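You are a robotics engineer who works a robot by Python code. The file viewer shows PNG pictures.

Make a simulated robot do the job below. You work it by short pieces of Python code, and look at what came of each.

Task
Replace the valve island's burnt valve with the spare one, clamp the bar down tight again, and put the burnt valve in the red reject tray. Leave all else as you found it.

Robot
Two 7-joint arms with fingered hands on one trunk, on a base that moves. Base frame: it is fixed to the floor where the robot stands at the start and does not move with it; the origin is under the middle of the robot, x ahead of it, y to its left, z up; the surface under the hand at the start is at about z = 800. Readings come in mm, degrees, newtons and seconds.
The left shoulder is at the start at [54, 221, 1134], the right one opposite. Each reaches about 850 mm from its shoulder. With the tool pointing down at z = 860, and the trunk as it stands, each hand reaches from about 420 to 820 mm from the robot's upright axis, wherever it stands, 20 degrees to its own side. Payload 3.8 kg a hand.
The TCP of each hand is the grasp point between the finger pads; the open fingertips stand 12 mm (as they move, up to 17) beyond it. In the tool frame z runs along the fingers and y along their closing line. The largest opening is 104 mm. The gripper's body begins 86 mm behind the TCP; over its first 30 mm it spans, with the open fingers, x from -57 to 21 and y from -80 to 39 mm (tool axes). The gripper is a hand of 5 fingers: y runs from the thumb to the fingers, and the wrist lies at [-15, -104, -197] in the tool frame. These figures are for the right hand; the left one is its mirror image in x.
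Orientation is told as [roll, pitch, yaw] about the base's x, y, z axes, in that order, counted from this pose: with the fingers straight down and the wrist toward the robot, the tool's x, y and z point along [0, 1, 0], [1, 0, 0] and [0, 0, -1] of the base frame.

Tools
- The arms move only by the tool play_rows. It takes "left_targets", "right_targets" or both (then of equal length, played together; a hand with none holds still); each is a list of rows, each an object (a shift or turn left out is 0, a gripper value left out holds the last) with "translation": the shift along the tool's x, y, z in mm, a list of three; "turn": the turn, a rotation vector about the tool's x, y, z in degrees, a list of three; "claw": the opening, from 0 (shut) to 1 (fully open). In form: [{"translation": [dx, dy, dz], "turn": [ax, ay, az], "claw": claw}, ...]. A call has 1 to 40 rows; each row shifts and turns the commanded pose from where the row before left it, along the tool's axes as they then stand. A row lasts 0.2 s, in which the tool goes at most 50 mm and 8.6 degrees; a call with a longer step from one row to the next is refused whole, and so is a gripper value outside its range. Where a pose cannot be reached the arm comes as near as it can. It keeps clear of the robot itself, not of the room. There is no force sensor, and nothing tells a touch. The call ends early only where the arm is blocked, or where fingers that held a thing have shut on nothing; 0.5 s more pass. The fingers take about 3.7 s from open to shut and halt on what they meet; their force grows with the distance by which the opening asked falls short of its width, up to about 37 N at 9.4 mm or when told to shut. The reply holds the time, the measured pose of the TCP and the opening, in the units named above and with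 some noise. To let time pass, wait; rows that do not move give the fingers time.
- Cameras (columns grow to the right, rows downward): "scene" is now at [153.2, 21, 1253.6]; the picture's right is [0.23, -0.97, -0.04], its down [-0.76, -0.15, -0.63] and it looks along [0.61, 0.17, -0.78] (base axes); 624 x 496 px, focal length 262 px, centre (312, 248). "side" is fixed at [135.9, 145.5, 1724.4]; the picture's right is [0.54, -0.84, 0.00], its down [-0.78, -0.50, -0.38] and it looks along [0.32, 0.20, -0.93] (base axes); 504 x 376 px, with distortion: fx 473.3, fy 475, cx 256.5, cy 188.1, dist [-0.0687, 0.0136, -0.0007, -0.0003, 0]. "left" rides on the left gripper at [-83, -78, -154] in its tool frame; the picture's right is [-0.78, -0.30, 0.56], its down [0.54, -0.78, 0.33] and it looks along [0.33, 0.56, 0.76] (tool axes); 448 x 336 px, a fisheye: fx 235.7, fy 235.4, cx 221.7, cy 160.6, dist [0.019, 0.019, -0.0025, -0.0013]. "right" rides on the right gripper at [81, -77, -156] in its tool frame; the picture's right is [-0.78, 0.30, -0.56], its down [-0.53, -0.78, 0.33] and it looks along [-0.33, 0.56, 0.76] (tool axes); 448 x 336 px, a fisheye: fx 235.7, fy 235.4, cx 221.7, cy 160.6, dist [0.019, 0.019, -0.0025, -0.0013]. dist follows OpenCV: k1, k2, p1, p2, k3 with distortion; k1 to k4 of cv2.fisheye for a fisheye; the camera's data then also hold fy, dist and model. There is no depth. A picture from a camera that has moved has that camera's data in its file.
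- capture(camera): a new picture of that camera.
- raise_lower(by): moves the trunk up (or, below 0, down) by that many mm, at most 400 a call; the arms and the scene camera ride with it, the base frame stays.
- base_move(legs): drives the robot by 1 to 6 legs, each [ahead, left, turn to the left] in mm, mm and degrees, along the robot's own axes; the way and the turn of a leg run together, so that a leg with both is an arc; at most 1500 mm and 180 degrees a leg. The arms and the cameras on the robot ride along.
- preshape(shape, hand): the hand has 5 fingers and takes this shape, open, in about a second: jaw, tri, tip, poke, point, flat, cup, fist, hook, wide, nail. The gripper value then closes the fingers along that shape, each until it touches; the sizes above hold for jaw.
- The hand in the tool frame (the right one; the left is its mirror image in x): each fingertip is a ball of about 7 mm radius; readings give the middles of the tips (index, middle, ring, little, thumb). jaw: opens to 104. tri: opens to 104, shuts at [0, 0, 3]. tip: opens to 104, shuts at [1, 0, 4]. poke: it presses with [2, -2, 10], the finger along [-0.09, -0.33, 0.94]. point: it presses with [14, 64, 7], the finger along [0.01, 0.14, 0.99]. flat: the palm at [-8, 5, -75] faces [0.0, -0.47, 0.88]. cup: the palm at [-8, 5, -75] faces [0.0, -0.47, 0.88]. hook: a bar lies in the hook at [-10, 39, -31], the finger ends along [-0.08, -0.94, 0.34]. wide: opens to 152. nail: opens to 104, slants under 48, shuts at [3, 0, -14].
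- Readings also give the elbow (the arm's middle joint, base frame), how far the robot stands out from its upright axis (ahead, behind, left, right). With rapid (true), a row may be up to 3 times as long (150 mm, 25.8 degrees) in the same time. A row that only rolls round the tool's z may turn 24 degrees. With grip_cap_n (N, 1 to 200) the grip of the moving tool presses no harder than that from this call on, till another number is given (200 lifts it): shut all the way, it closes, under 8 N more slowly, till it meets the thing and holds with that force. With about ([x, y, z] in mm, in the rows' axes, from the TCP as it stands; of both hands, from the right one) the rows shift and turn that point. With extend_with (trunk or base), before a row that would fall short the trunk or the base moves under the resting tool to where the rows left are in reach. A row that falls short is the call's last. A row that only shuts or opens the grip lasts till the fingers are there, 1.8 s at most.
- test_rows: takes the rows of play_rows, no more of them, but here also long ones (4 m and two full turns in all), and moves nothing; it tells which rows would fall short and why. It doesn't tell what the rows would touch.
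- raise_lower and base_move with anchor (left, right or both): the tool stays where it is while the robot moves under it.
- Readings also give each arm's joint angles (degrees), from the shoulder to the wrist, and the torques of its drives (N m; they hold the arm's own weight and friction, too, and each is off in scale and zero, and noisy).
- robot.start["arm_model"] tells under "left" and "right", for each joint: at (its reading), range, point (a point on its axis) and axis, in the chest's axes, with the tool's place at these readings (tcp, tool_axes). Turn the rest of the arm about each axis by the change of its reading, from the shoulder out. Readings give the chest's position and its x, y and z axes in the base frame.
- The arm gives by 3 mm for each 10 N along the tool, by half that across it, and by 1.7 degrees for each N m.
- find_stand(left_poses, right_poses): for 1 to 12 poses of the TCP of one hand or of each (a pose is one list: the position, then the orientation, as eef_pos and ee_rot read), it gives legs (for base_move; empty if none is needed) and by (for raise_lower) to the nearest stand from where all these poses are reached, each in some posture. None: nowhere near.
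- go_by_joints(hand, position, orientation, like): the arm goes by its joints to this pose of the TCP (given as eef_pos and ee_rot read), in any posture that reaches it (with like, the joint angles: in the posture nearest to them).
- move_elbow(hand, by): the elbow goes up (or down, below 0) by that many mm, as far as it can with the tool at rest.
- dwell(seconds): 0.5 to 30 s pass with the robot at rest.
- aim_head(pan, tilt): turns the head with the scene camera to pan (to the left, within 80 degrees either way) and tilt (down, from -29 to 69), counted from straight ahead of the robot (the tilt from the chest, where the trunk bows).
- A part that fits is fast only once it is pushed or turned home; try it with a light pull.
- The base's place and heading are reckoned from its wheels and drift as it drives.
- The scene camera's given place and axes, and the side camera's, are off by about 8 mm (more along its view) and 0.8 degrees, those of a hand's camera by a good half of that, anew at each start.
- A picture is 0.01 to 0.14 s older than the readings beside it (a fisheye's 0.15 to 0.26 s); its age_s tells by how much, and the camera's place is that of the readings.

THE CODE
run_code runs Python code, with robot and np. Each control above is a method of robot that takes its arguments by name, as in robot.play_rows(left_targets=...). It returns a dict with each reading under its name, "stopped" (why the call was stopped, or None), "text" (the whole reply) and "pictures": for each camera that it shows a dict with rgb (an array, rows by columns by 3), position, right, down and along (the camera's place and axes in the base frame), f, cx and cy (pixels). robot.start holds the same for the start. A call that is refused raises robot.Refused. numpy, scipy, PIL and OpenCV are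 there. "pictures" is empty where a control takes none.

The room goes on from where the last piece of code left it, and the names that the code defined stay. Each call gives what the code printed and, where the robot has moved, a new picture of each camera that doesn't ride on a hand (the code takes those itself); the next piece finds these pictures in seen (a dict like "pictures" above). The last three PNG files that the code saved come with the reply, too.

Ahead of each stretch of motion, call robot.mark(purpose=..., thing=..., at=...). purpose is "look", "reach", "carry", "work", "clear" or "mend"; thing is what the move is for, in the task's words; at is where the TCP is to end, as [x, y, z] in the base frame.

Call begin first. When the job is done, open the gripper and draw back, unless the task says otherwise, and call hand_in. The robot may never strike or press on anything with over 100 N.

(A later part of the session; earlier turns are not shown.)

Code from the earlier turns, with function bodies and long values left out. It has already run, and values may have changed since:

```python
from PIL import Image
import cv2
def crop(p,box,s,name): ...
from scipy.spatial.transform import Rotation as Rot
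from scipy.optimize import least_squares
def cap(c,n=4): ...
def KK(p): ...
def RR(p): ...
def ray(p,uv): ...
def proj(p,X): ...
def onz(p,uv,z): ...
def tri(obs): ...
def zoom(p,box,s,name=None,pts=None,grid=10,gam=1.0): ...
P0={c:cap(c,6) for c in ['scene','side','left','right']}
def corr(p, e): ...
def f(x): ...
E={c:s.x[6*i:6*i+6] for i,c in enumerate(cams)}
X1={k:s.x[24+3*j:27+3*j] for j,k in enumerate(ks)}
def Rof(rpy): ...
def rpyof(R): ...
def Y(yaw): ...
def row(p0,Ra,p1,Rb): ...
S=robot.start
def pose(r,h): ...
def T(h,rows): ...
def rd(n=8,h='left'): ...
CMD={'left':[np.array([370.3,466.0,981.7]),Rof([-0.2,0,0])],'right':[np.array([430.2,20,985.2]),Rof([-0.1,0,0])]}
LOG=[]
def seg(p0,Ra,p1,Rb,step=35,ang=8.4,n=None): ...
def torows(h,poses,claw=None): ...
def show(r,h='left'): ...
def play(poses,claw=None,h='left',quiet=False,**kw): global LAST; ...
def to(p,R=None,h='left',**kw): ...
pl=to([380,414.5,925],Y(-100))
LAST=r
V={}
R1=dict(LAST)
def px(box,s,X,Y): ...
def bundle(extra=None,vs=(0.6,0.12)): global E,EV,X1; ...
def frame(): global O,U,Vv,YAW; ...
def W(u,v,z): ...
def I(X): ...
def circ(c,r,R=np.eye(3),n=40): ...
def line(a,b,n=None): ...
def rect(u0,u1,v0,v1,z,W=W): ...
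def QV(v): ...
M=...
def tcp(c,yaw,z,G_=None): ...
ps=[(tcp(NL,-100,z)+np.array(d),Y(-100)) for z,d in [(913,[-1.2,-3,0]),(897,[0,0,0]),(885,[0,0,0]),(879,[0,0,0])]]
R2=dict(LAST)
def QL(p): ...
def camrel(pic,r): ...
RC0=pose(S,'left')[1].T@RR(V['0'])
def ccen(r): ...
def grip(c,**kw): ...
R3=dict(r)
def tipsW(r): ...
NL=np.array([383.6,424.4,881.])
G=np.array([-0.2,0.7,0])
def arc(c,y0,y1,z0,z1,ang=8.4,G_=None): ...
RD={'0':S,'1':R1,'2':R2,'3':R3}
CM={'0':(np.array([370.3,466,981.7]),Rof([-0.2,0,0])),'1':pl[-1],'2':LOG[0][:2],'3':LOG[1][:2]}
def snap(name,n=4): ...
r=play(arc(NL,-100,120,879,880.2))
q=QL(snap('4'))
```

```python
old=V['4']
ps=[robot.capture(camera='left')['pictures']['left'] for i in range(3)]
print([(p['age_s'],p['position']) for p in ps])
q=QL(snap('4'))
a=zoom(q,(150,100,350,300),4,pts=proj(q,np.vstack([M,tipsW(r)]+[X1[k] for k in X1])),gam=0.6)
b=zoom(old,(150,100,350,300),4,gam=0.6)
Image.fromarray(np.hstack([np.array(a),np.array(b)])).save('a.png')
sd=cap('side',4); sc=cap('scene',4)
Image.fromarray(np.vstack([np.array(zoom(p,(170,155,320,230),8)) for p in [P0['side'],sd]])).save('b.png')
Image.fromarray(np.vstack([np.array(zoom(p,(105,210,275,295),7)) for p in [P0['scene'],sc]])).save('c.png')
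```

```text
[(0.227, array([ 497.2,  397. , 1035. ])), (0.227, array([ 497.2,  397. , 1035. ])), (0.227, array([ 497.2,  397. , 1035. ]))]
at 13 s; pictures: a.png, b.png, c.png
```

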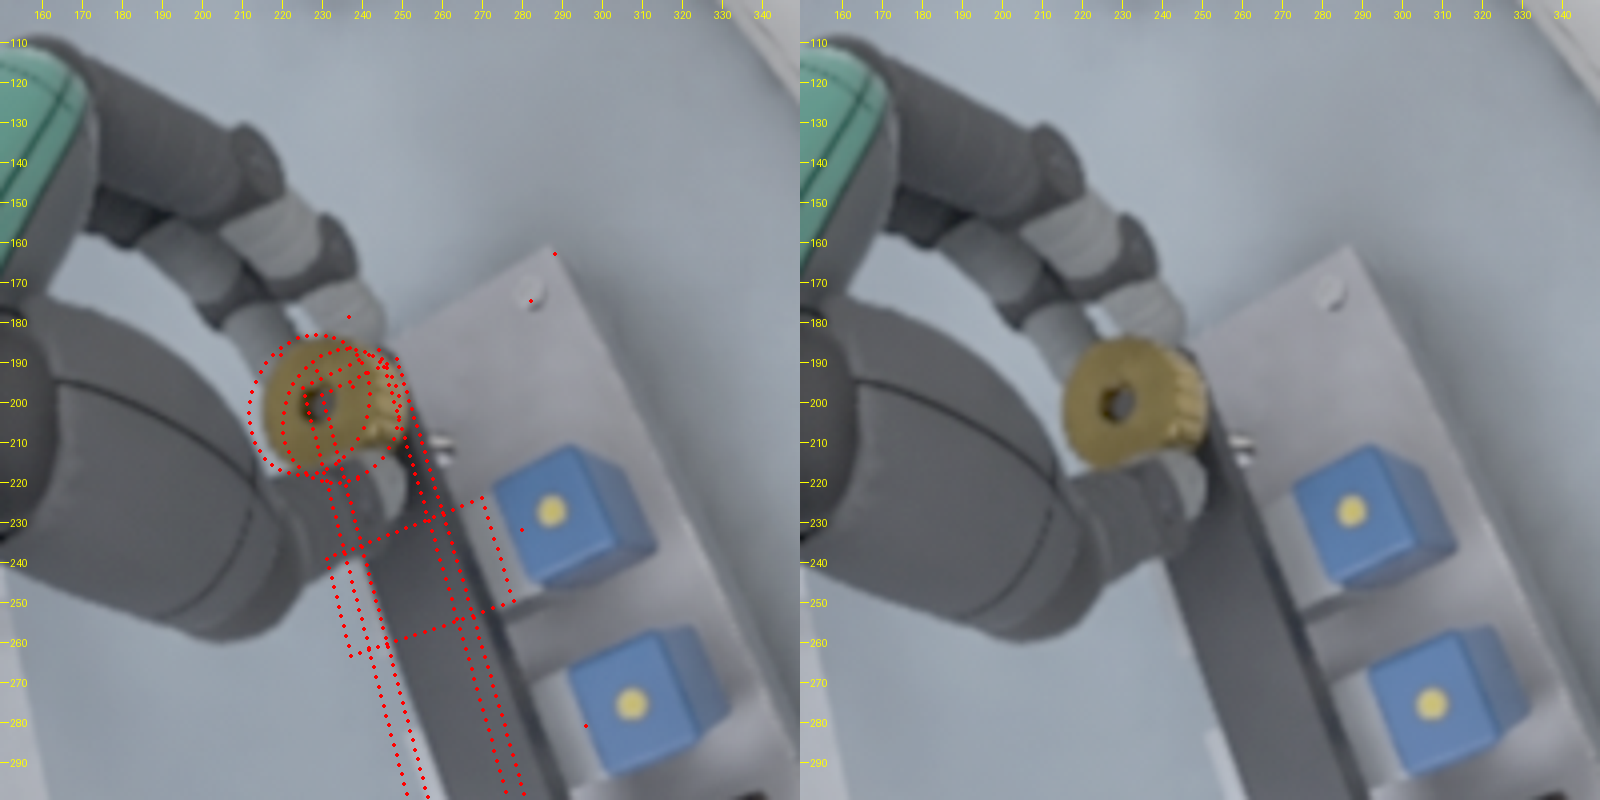

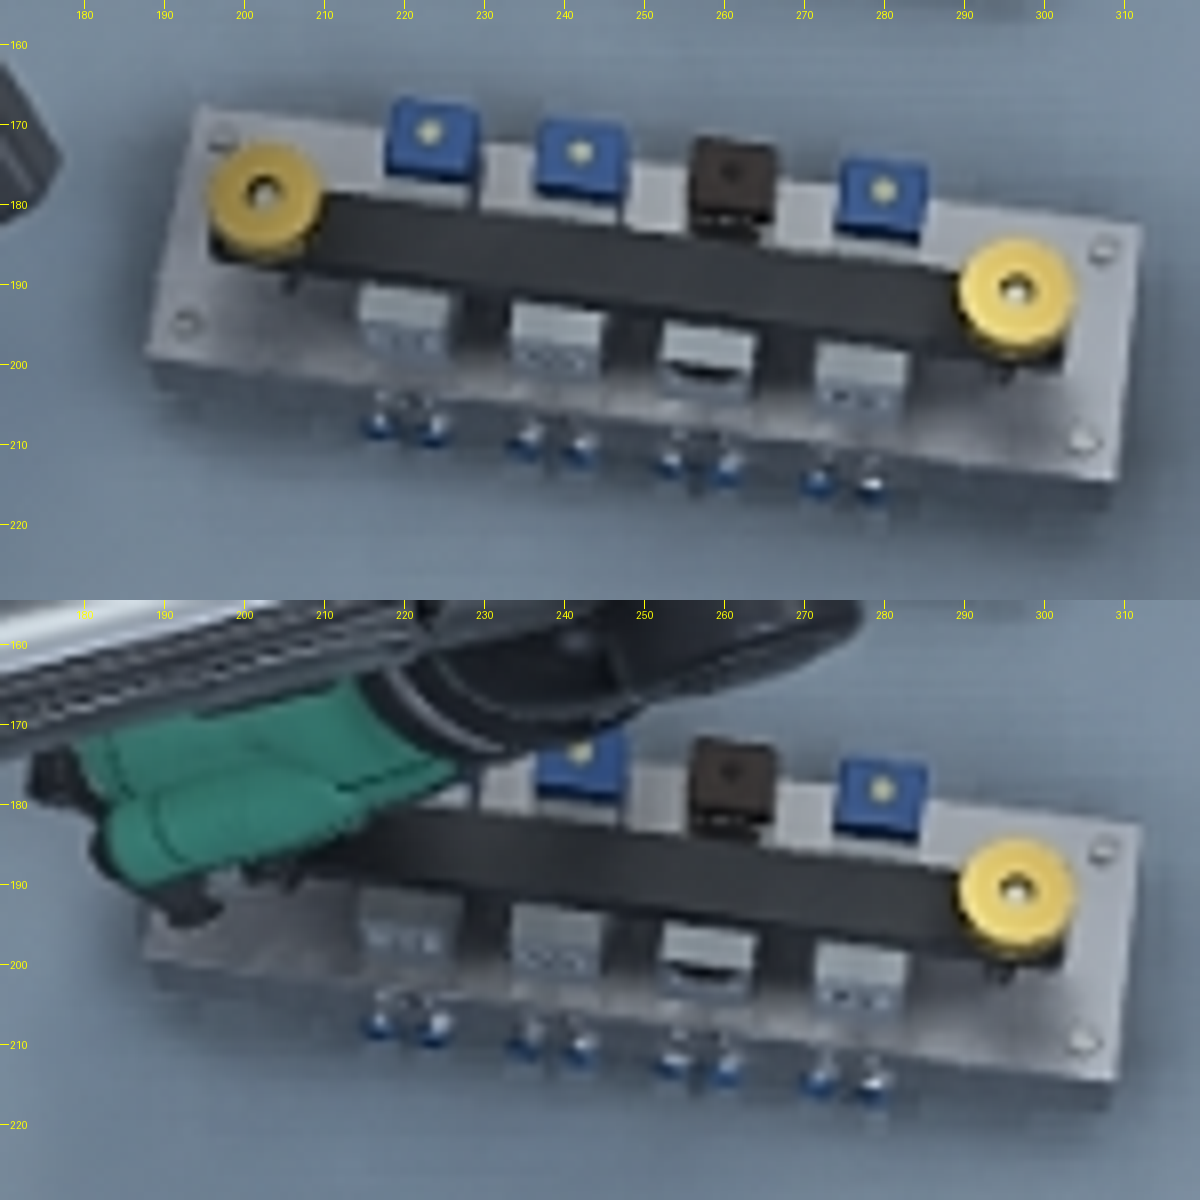

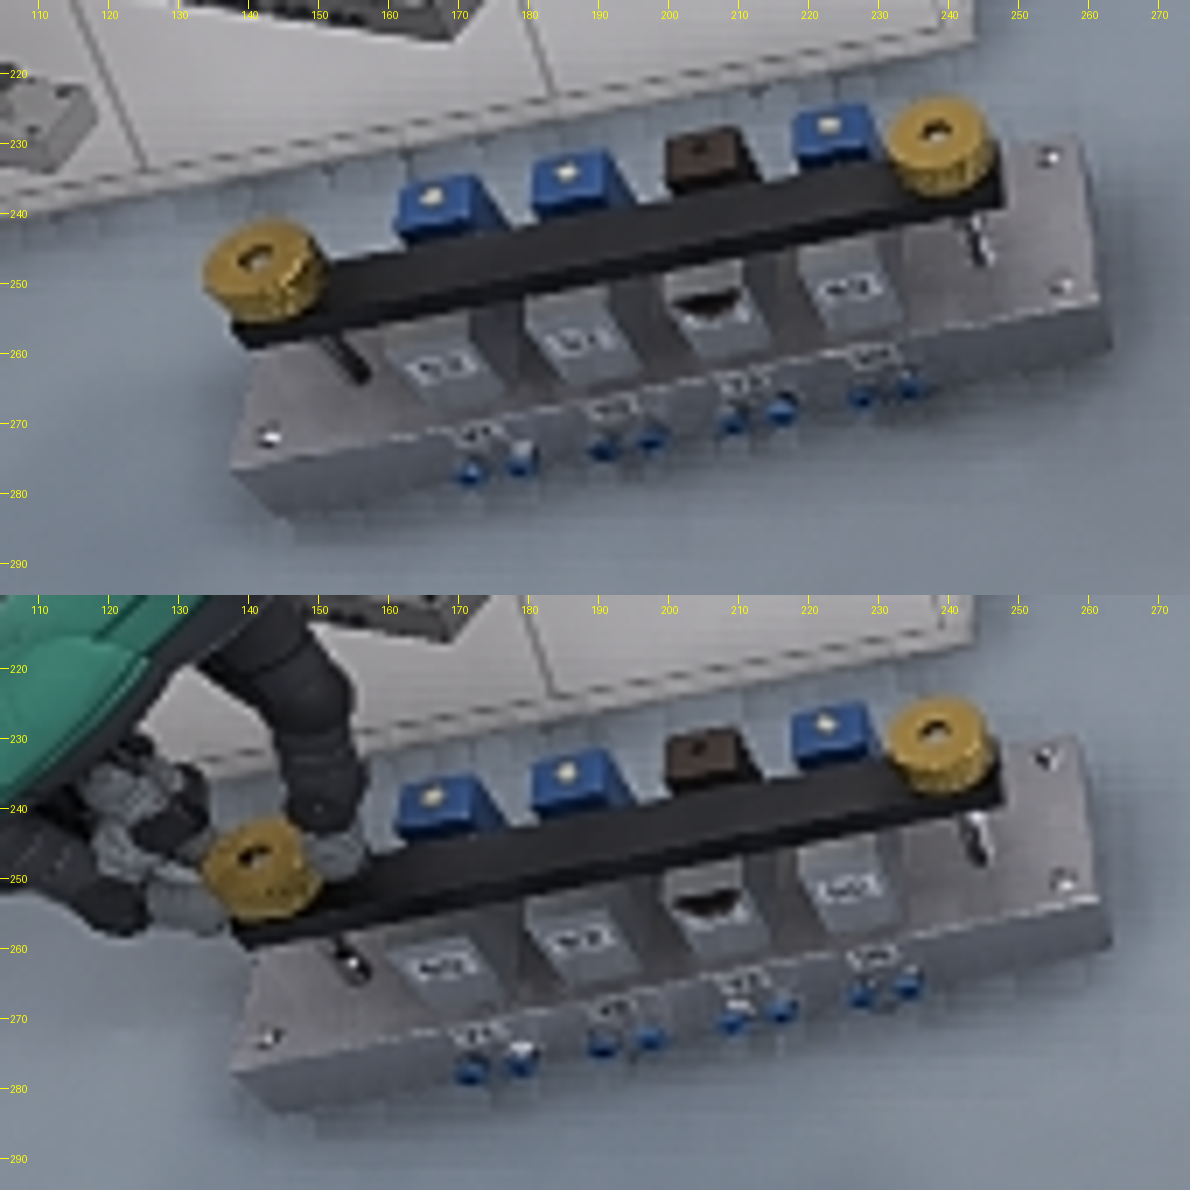

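```python
def rollrows(dyaw,ang=20,dz=0,claw=None):
    n=int(np.ceil(abs(dyaw)/ang-1e-6)); 
    rows=[{'turn':[0,0,-dyaw/n]} for i in range(n)]
    if dz:
        for r_ in rows: r_['translation']=[0,0,-dz/n]
    return rows
def raw(rows,about=None,quiet=False,h='left',**kw):
    global LAST
    if about is not None: kw['about']=[float(x) for x in about]
    r=robot.play_rows(**{h+'_targets':rows},**kw)
    p,R=CMD[h]; a=np.zeros(3) if about is None else np.array(about,float)
    for w in rows:
        c=p+R@a+R@np.array(w.get('translation',[0,0,0]),float); R=R@Rot.from_rotvec(w.get('turn',[0,0,0]),degrees=True).as_matrix(); p=c-R@a
    CMD[h]=[p,R]; LAST=r; LOG.append((p.copy(),R.copy(),{k:v for k,v in r.items() if k!='pictures'}))
    if not quiet or r['stopped']: show(r,h)
    return r
SC={'0':P0['scene'],'L1':sc}
print(T('left',rollrows(-250)+rollrows(240,12)))
r=raw([{'claw':0.34}]+rollrows(-250,18),about=G)
q=QL(snap('5')); print(camrel(V['5'],r))
a=zoom(q,(170,130,330,290),5,pts=proj(q,np.vstack([tipsW(r)]+[X1[k] for k in X1])),gam=0.6); a.save('a.png')
```

```text
every row is in reach
t 17.0 stop None pos [385.7, 426.5, 880.0] rot [0.2, -0.2, -130.0] | cmd [384.2 424.8 880.2] [   0.    0. -130.] w 37.4
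   tips [-7.3, 25.8, 3.8] [9.0, 24.8, 3.4] [-0.3, -26.1, 3.4] q [102.2, 79.1, -103.3, 85.5, 122.3, -101.1, -123.4] tau [8.14, -1.03, 7.58, -1.27, 0.57, -0.43, -0.16] elbow [138.8, 503.6, 1128.9] chest [14.9, -0.2, 1139.7]
    ["left joints allow a turn about the tool's z of: [60.0, -270.0]"]
(array([ -82.25,  -76.34, -153.16]), array([ 0.08,  0.2 , -0.26]))
at 17 s; pictures: scene, side, a.png
```

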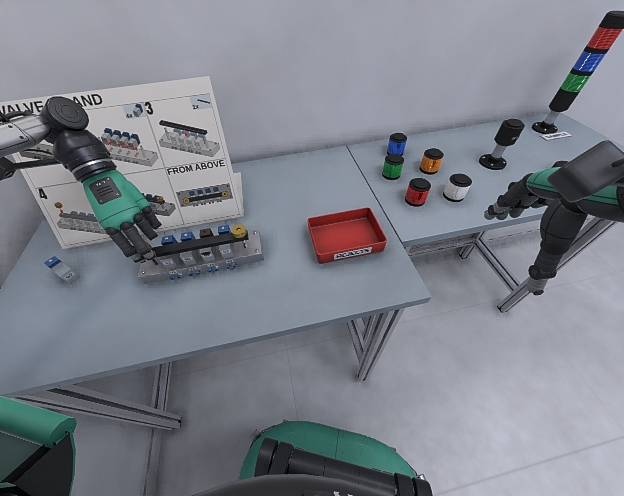

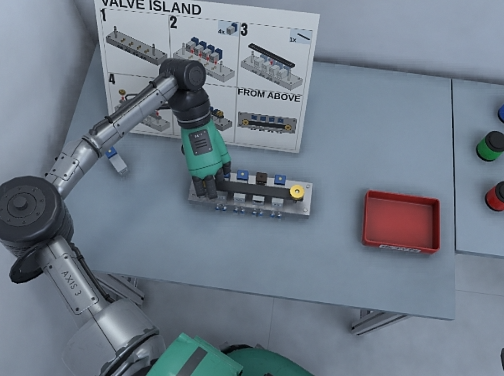

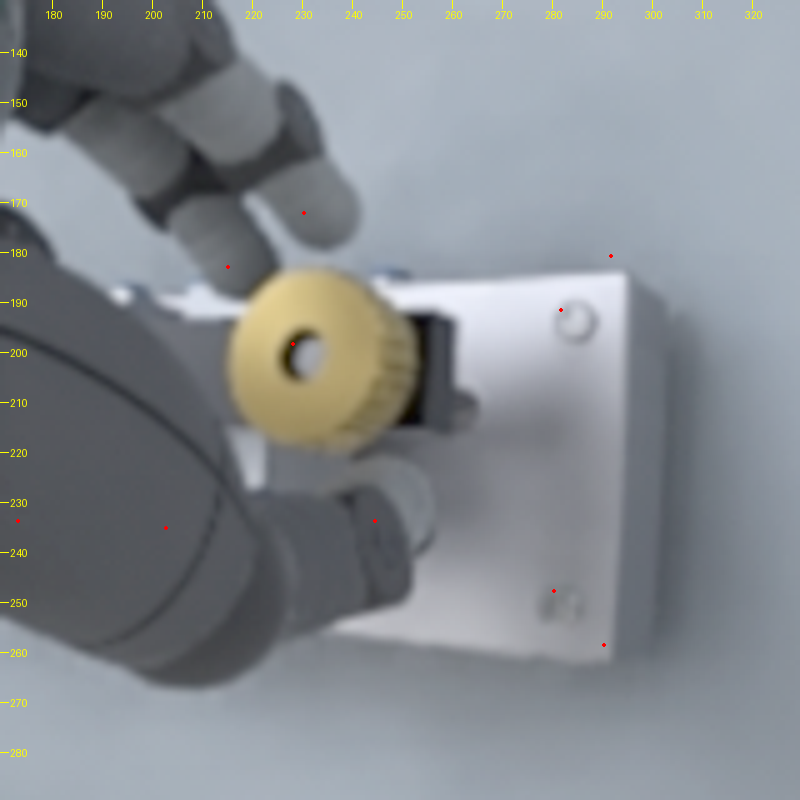

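```python
try:
    r=raw([{'claw':0.0}]+rollrows(240,12,dz=1.0),about=G)
except robot.Refused as e:
    print('refused',e)
    r=raw([{'claw':0.0}]+rollrows(8,8,dz=0.5)+rollrows(224,14)+rollrows(8,8,dz=0.5),about=G)
print(ccen(r))
q=QL(snap('6')); print(camrel(V['6'],r))
SC['L2']=cap('scene',6)
Image.fromarray(np.hstack([np.array(zoom(V[k],(205,170,275,235),8,gam=0.6)) for k in ['3','4','6']])).save('a.png')
Image.fromarray(np.hstack([np.array(zoom(SC[k],(125,230,165,275),14,gam=0.7)) for k in ['0','L1','L2']])).save('b.png')
zoom(q,(150,100,350,336),5,'c.png',pts=proj(q,np.vstack([tipsW(r)]+[X1[k] for k in X1])),gam=0.6)
```

```text
t 22.7 stop None pos [386.3, 425.3, 880.4] rot [-0.8, -0.1, 110.1] | cmd [383.7 423.7 881.2] [  0.   0. 110.] w 18.7
   tips [-7.4, 16.1, 3.6] [11.0, 16.3, 3.6] [0.1, -16.4, 1.6] q [99.4, 79.7, -100.0, 118.8, 65.4, -113.0, 147.2] tau [7.26, 1.23, 6.63, -0.53, -0.06, -2.23, -0.31] elbow [136.7, 502.0, 1130.0] chest [16.9, 0.2, 1139.5]
    ["left joints allow a turn about the tool's z of: [300.0, -30.0]"]
(array([1.96, 1.15]), np.float64(17.644152450669864), array([384.1 , 425.72, 877.44]))
(array([ -83.41,  -79.73, -153.59]), array([-0.06,  0.06, -0.2 ]))
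at 23 s; pictures: scene, side, a.png, b.png, c.png
```

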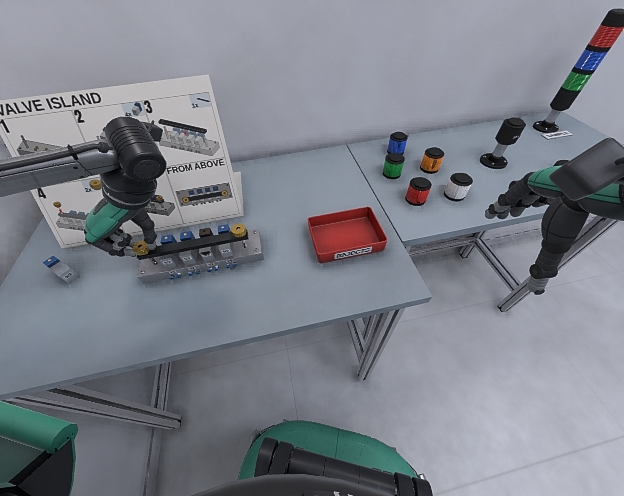

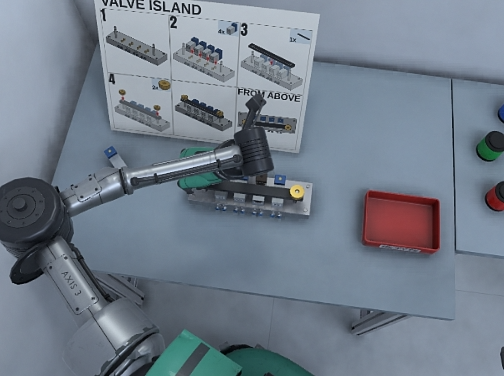

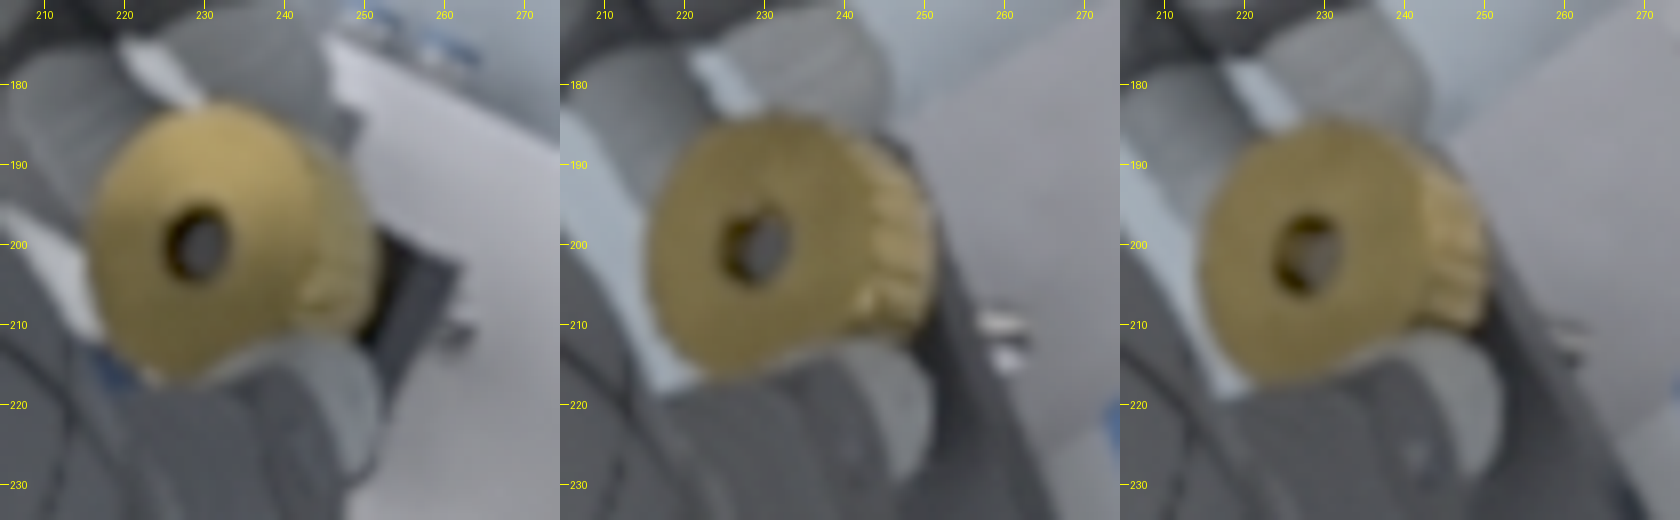

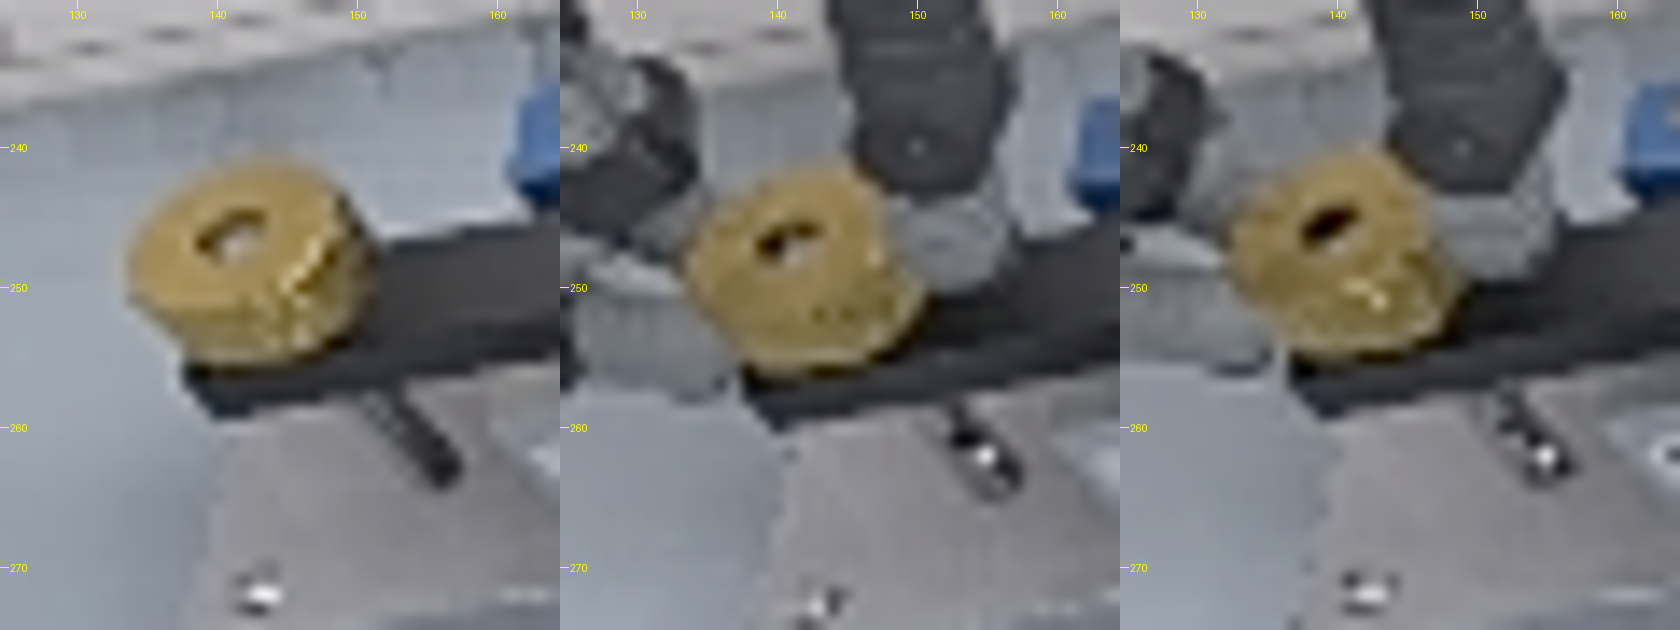

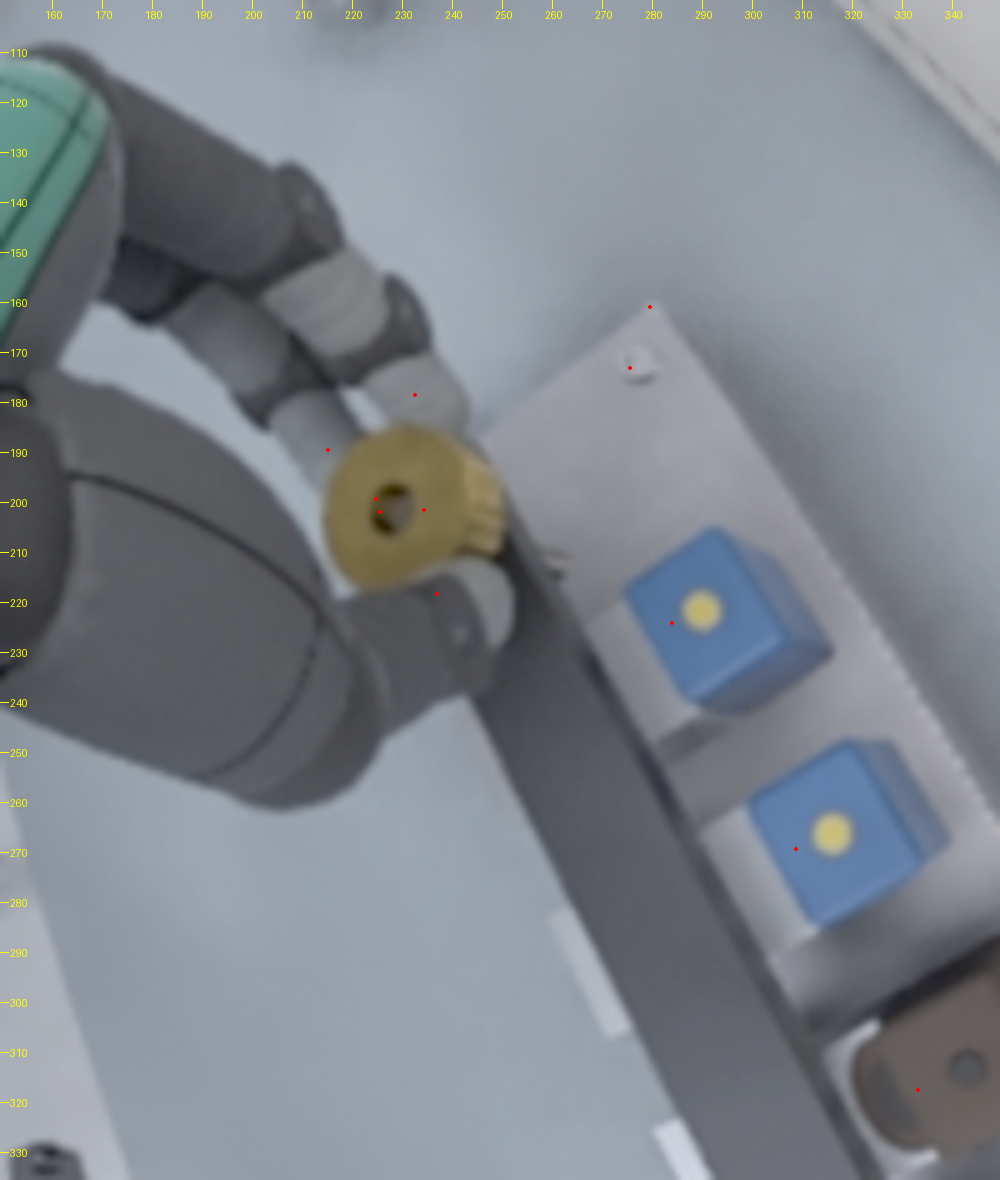

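```python
def addshift(rows,d,about=None,h='left',idx=None):
    # add base-frame shift d spread over the turning rows
    R=CMD[h][1]; idx=idx or [i for i,w in enumerate(rows) if 'turn' in w]
    for i,w in enumerate(rows):
        if i in idx: w['translation']=list(map(float,np.array(w.get('translation',[0,0,0]))+R.T@np.array(d)/len(idx)))
        R=R@Rot.from_rotvec(w.get('turn',[0,0,0]),degrees=True).as_matrix()
    return rows
def shiftest(a,b,box,mode='gray'):
    def g(p):
        x=p['rgb'].astype(np.float32)
        x=(x[...,0]-x[...,2]) if mode=='y' else x.mean(2)
        return cv2.GaussianBlur(x,(0,0),0.7)
    A,B=g(a),g(b); x0,y0,x1,y1=box
    from scipy.ndimage import map_coordinates
    yy,xx=np.mgrid[y0:y1,x0:x1]; t=A[y0:y1,x0:x1]; t=(t-t.mean())/t.std()
    def f(d):
        s=map_coordinates(B,[yy+d[1],xx+d[0]],order=3); return (((s-s.mean())/s.std())-t).ravel()
    return least_squares(f,[0.01,0.01],diff_step=None,x_scale=1,jac=lambda d:np.c_[(f(d+[.05,0])-f(d-[.05,0]))/.1,(f(d+[0,.05])-f(d-[0,.05]))/.1]).x
def hole(p,uv,rad=3):
    x=p['rgb'].astype(float)[...,0]; u,v=uv
    for it in range(4):
        yy,xx=np.mgrid[int(v)-8:int(v)+9,int(u)-8:int(u)+9]; m=np.hypot(xx-u,yy-v)<rad+1
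        z=x[yy,xx]; w=np.clip(np.percentile(z[m],85)-z-10,0,None)*m; u,v=(w*xx).sum()/w.sum(),(w*yy).sum()/w.sum()
    return np.array([u,v])
rows=addshift([{'claw':0.33}]+rollrows(-240,20),[-1.3,-0.6,0])+[{'claw':0.0}]+rollrows(240,12,dz=2.5)
r=raw(rows,about=G); print(ccen(r))
snap('7'); SC['L3']=cap('scene',6)
print('px per mm',proj(QV('scene'),NL+[0,0,1])-proj(QV('scene'),NL))
for k in SC:
    bg=shiftest(SC['0'],SC[k],(160,230,200,270)); print(k,bg,shiftest(SC['0'],SC[k],(130,238,152,258),'y')-bg, hole(SC[k],(140,246))-bg)
Image.fromarray(np.hstack([np.array(zoom(V[k],(205,170,275,235),8,gam=0.6)) for k in ['4','6','7']])).save('a.png')
Image.fromarray(np.hstack([np.array(zoom(SC[k],(125,230,165,275),14,gam=0.7)) for k in ['L1','L2','L3']])).save('b.png')
```

```text
t 32.2 stop None pos [386.2, 423.9, 881.3] rot [-0.8, 0.3, 110.0] | cmd [382.4 423.1 883.7] [  0.   0. 110.] w 16.8
   tips [-10.2, 14.7, 3.4] [9.7, 16.8, 4.3] [2.2, -16.6, 1.7] q [90.6, 80.0, -90.6, 118.9, 64.3, -114.0, 146.4] tau [6.46, 2.93, 6.39, -0.07, 0.54, -2.34, -0.33] elbow [133.5, 502.9, 1124.0] chest [16.6, 1.1, 1140.0]
    ["left joints allow a turn about the tool's z of: [300.0, -30.0]"]
(array([1.29, 1.15]), np.float64(17.769417910109905), array([384.64, 424.53, 878.14]))
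px per mm [-0.29 -0.33]
0 [0. 0.] [-0. -0.] [140.8  246.04]
L1 [-0.05  0.68] [-0.49 -0.18] [140.32 245.95]
L2 [-0.74 -0.21] [-1.13 -0.42] [139.88 246.17]
L3 [-0.19  0.57] [-1.31 -0.43] [138.   246.98]
at 32 s; pictures: scene, side, a.png, b.png
```

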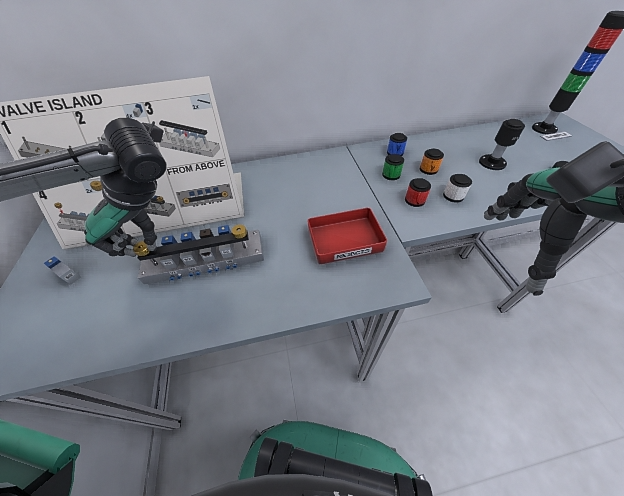

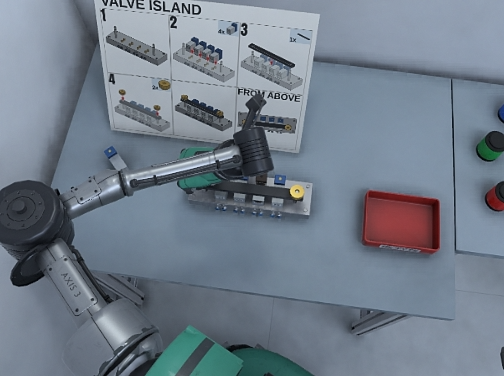

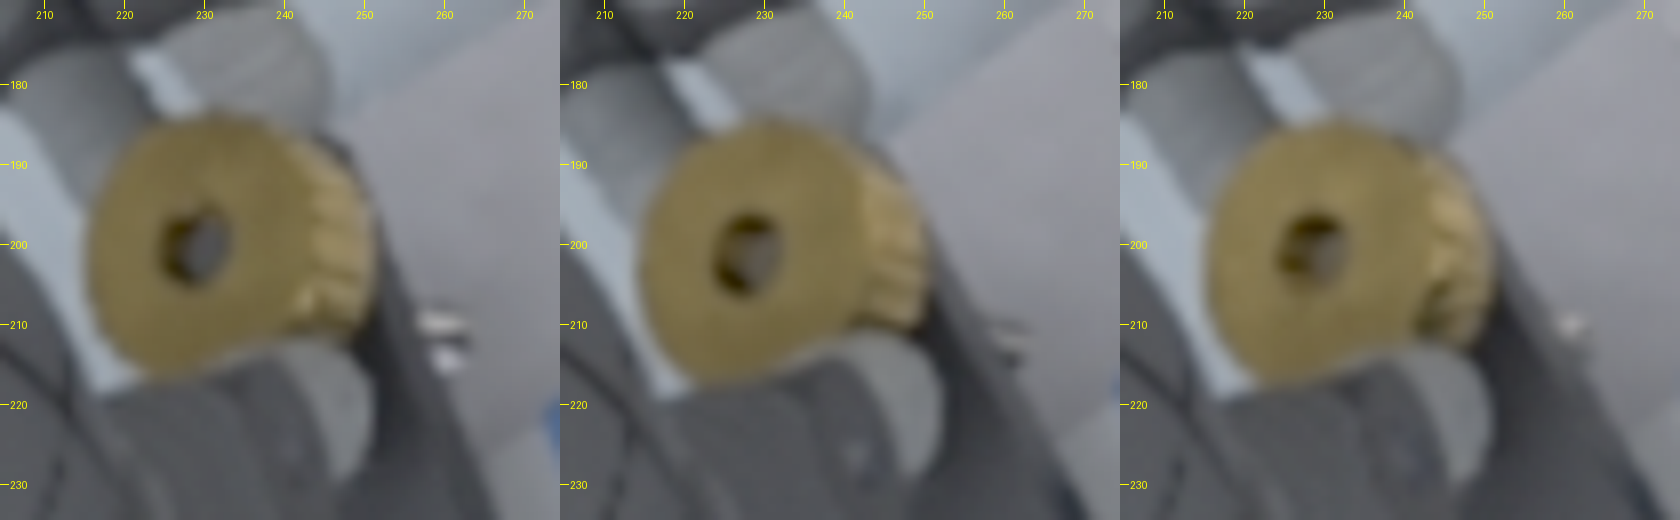

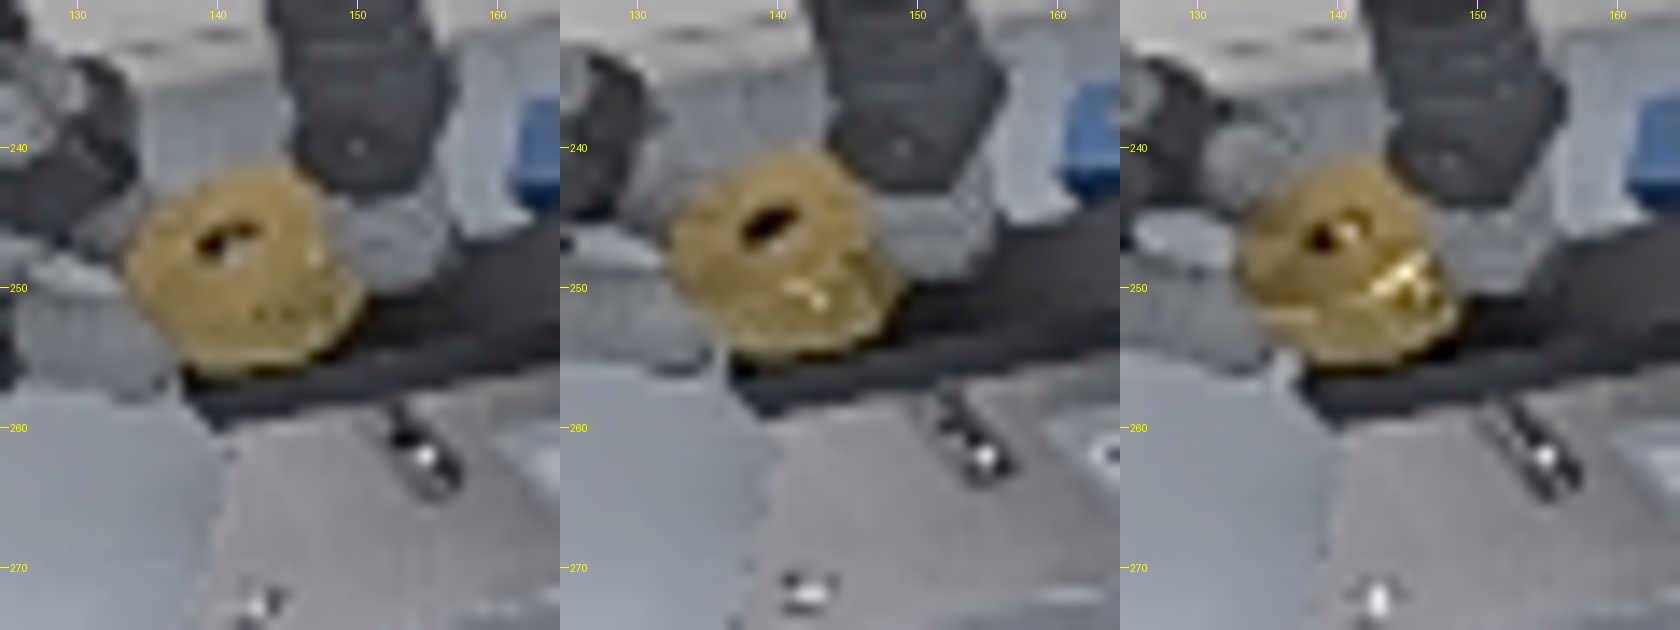

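```python
AM=S['arm_model']['left']
def fk(q):
    R=np.eye(3); t=np.zeros(3); ax=[];pt=[];fr=[]
    for i in range(7):
        a=np.array(AM['axis'][i]); a=a/np.linalg.norm(a); p=np.array(AM['point'][i])
        ax.append(R@a); pt.append(R@p+t)
        Ri=Rot.from_rotvec(a*np.radians(q[i]-AM['at'][i])).as_matrix()
        t=t+R@(p-Ri@p); R=R@Ri; fr.append((R.copy(),t.copy()))
    return np.array(ax),np.array(pt),R@np.array(AM['tcp'])+t,R@np.array(AM['tool_axes']).T,fr
CA=np.array(S['chest axes']).T; CP=np.array([15,-0.3,1139.])
def wristM(r):
    ax,pt,p,R,_=fk(r['left_joint angles']); tau=np.array(r['left_joint torques'])-[0,0,0,0,0.08,0,-0.2]
    return R.T@np.linalg.solve(ax[4:],tau[4:]), CA@p+CP, rpyof(CA@R)
for k in RD: print(k,*wristM(RD[k]),RD[k]['left_eef_pos'],CM[k][0],RD[k]['chest axes'][0],RD[k]['robot x, y, heading'])
q=QL(V['7']); zoom(q,(200,140,360,336),6,'c.png',gam=0.6)
```

```text
0 [-0.85  0.02 -0.01] [369.67 466.69 980.9 ] [-0.05  0.04 -0.03] [370.3, 466.0, 981.6] [370.3 466.  981.7] [0.9879, 0.0, -0.1553] [-0.7, -0.6, -0.1]
1 [-0.78 -0.01  0.03] [378.98 414.88 925.57] [  -0.04   -0.12 -100.26] [378.9, 414.5, 925.4] [380.  414.5 925. ] [0.9878, 0.0002, -0.1557] [-0.7, -0.6, -0.1]
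2 [-0.69 -0.07  0.02] [383.12 424.59 879.19] [  -0.07   -0.17 -100.12] [384.6, 423.6, 879.0] [383.77 424.37 879.  ] [0.9878, 0.0, -0.1559] [-0.7, -0.6, -0.1]
3 [-1.37 -0.02 -0.04] [383.2  424.93 879.  ] [  -0.03   -0.07 -100.19] [384.3, 425.7, 878.5] [383.77 424.37 879.  ] [0.9877, 0.0001, -0.1561] [-0.7, -0.5, -0.1]
4 [-1.74  0.68 -0.48] [384.86 424.8  877.52] [ -0.32   0.04 120.17] [386.2, 424.7, 878.3] [383.78 423.69 880.2 ] [0.9879, 0.0, -0.1552] [-0.7, -0.6, -0.1]
5 [-0.66 -0.09  0.02] [383.3  425.43 878.04] [   0.01   -0.23 -129.92] [385.7, 426.5, 880.0] [384.2  424.81 880.2 ] [0.9879, 0.0001, -0.1552] [-0.7, -0.6, -0.1]
6 [-1.98  0.9  -0.54] [385.26 424.03 881.51] [ -0.91  -0.   110.14] [386.3, 425.3, 880.4] [383.65 423.67 881.2 ] [0.9875, 0.0, -0.1576] [-0.7, -0.6, -0.1]
7 [-1.7   1.41 -0.9 ] [384.89 423.42 880.92] [ -0.79   0.3  110.  ] [386.2, 423.9, 881.3] [382.35 423.07 883.7 ] [0.9878, 0.0001, -0.1559] [-0.7, -0.5, -0.1]
at 32 s; pictures: c.png
```

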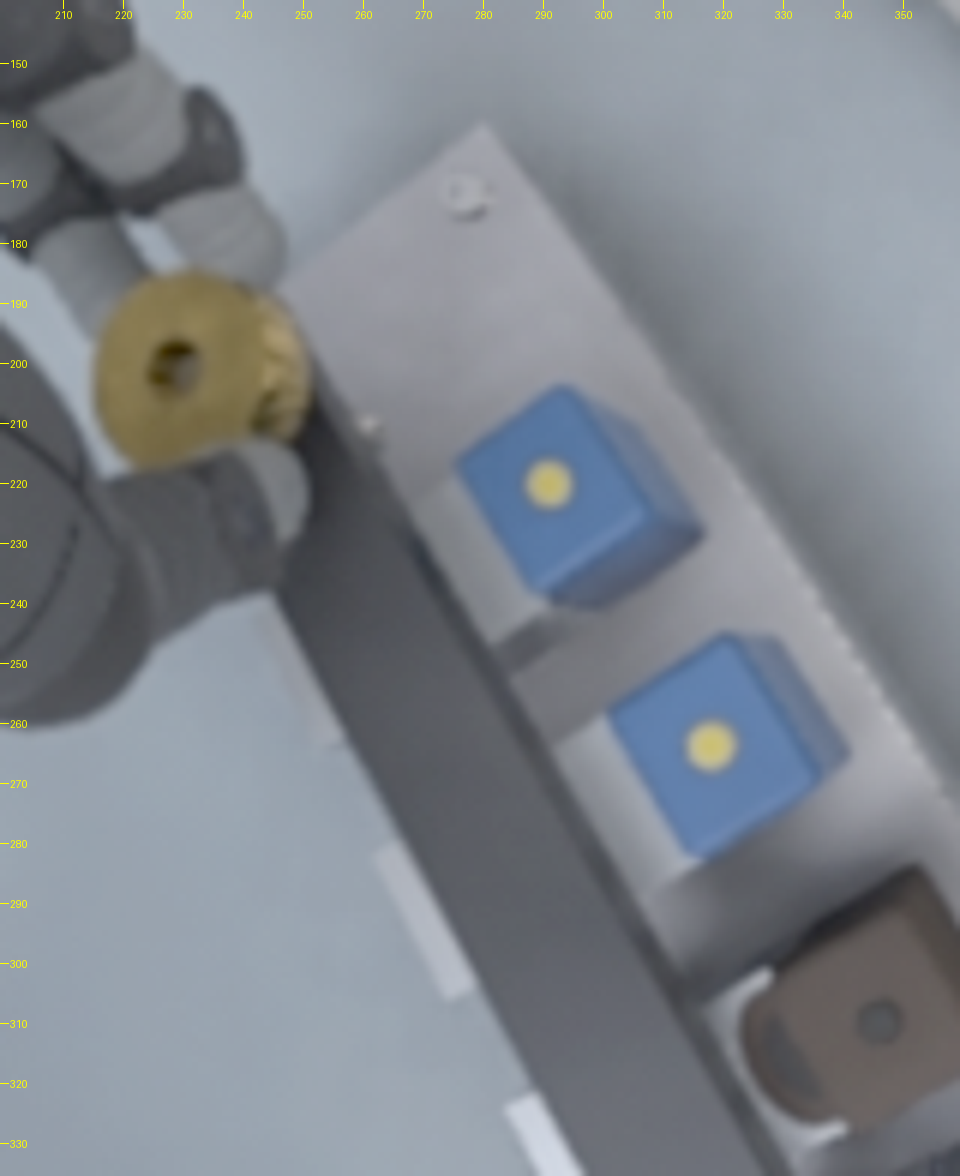

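```python
NL=np.array([384.3,424.5,881.]); G=np.array([0.9,0.8,0])
def centre(): p,R=CMD['left']; return p+R@G
def info(r):
    m,p,e=wristM(r); print('   M',m,'FK',p,e,'FK-cmd',p-CMD['left'][0],'read-cmd',np.array(r['left_eef_pos'])-CMD['left'][0],'cc',*ccen(r))
def stroke(c,z0,z1,d=240,back=None,op=0.33,ang=12):
    back=-d if back is None else back
    rows=addshift([{'claw':op}]+rollrows(back,20),np.array([c[0],c[1],z0])-centre())+[{'claw':0.0}]+rollrows(d,ang,dz=z1-z0)
    r=raw(rows,about=G); info(r); return r
def strip(vs,scs=None,sbox=(125,230,165,275)):
    Image.fromarray(np.hstack([np.array(zoom(V[k],(205,170,275,235),8,gam=0.6)) for k in vs])).save('a.png')
    if scs: Image.fromarray(np.hstack([np.array(zoom(SC[k],sbox,14,gam=0.7)) for k in scs])).save('b.png')
r=stroke(NL,882.3,885.5)
snap('8'); SC['L4']=cap('scene',6)
strip(['6','7','8'],['L2','L3','L4'])
```

```text
t 41.7 stop None pos [388.0, 423.6, 883.3] rot [-0.4, 0.2, 110.0] | cmd [385.4 424.1 885.5] [  0.   0. 110.] w 17.8
   tips [-8.1, 15.7, 4.0] [9.9, 19.3, 2.6] [1.2, -16.2, 2.1] q [89.0, 79.5, -88.5, 118.3, 64.3, -114.7, 145.8] tau [8.52, 3.84, 7.89, -1.25, -0.79, -2.3, -0.15] elbow [134.6, 500.7, 1119.4] chest [15.1, 0.6, 1139.8]
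    ["left joints allow a turn about the tool's z of: [300.0, -30.0]"]
   M [-2.43  0.39 -0.35] FK [386.86 423.1  882.76] [ -0.43   0.21 109.92] FK-cmd [ 1.44 -0.95 -2.74] read-cmd [ 2.58 -0.46 -2.2 ] cc [4.01 1.93] 18.343487905223068 [383.59 424.03 880.37]
at 42 s; pictures: scene, side, a.png, b.png
```

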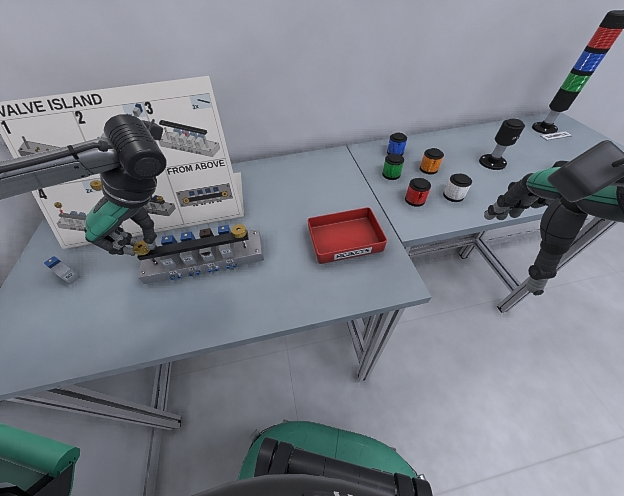

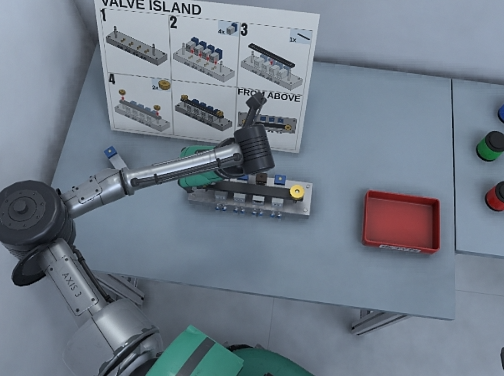

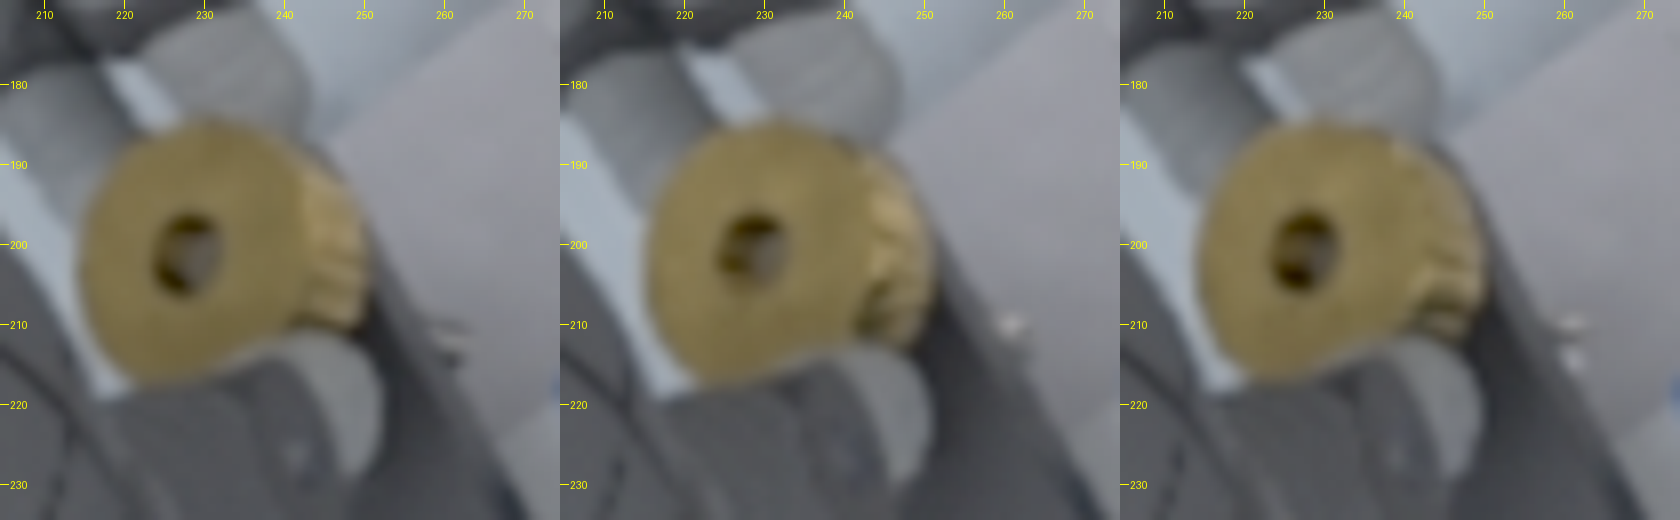

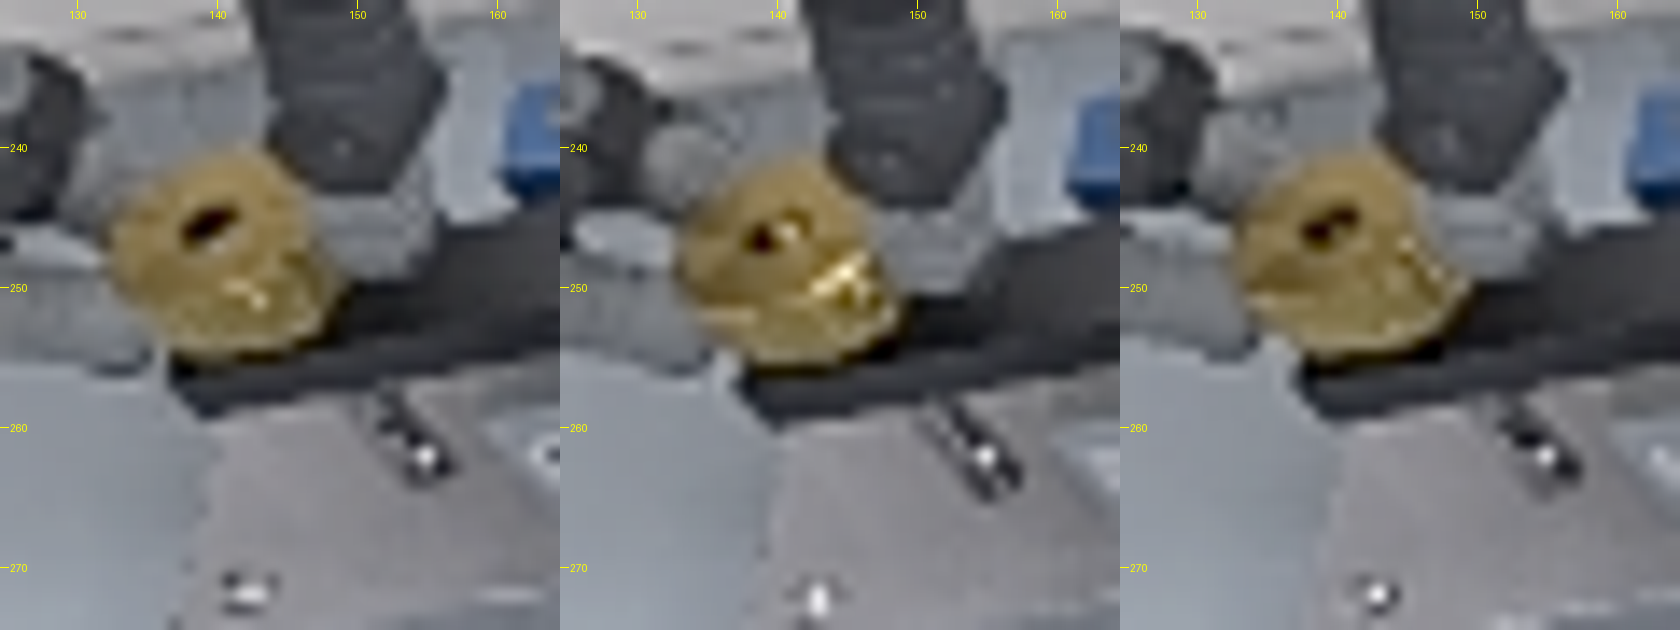

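```python
print(T('left',rollrows(-280)+rollrows(270,13.5)))
r=stroke(NL,883.3,886.8,d=270,back=-280,ang=13.5)
snap('9'); SC['L5']=cap('scene',6)
strip(['7','8','9'],['L3','L4','L5'])
```

```text
every row is in reach
t 51.5 stop None pos [387.5, 423.8, 884.8] rot [-0.1, 0.1, 99.8] | cmd [385.3 423.9 886.8] [  0.   0. 100.] w 15.3
   tips [-11.5, 12.7, 3.8] [7.1, 17.7, 4.3] [-1.4, -16.5, 2.7] q [85.2, 82.6, -84.6, 122.7, 59.4, -111.9, 136.6] tau [9.38, 4.62, 8.81, -1.63, -1.44, -1.77, -0.04] elbow [120.5, 507.0, 1118.1] chest [17.2, 0.3, 1140.6]
    ["left joints allow a turn about the tool's z of: [290.0, -40.0]"]
   M [-2.37 -0.04 -0.17] FK [385.18 423.18 885.52] [-0.23  0.13 99.77] FK-cmd [-0.15 -0.69 -1.28] read-cmd [ 2.17 -0.07 -2.  ] cc [1.64 0.9 ] 17.663984488020418 [385.73 424.4  881.2 ]
at 51 s; pictures: scene, side, a.png, b.png
```

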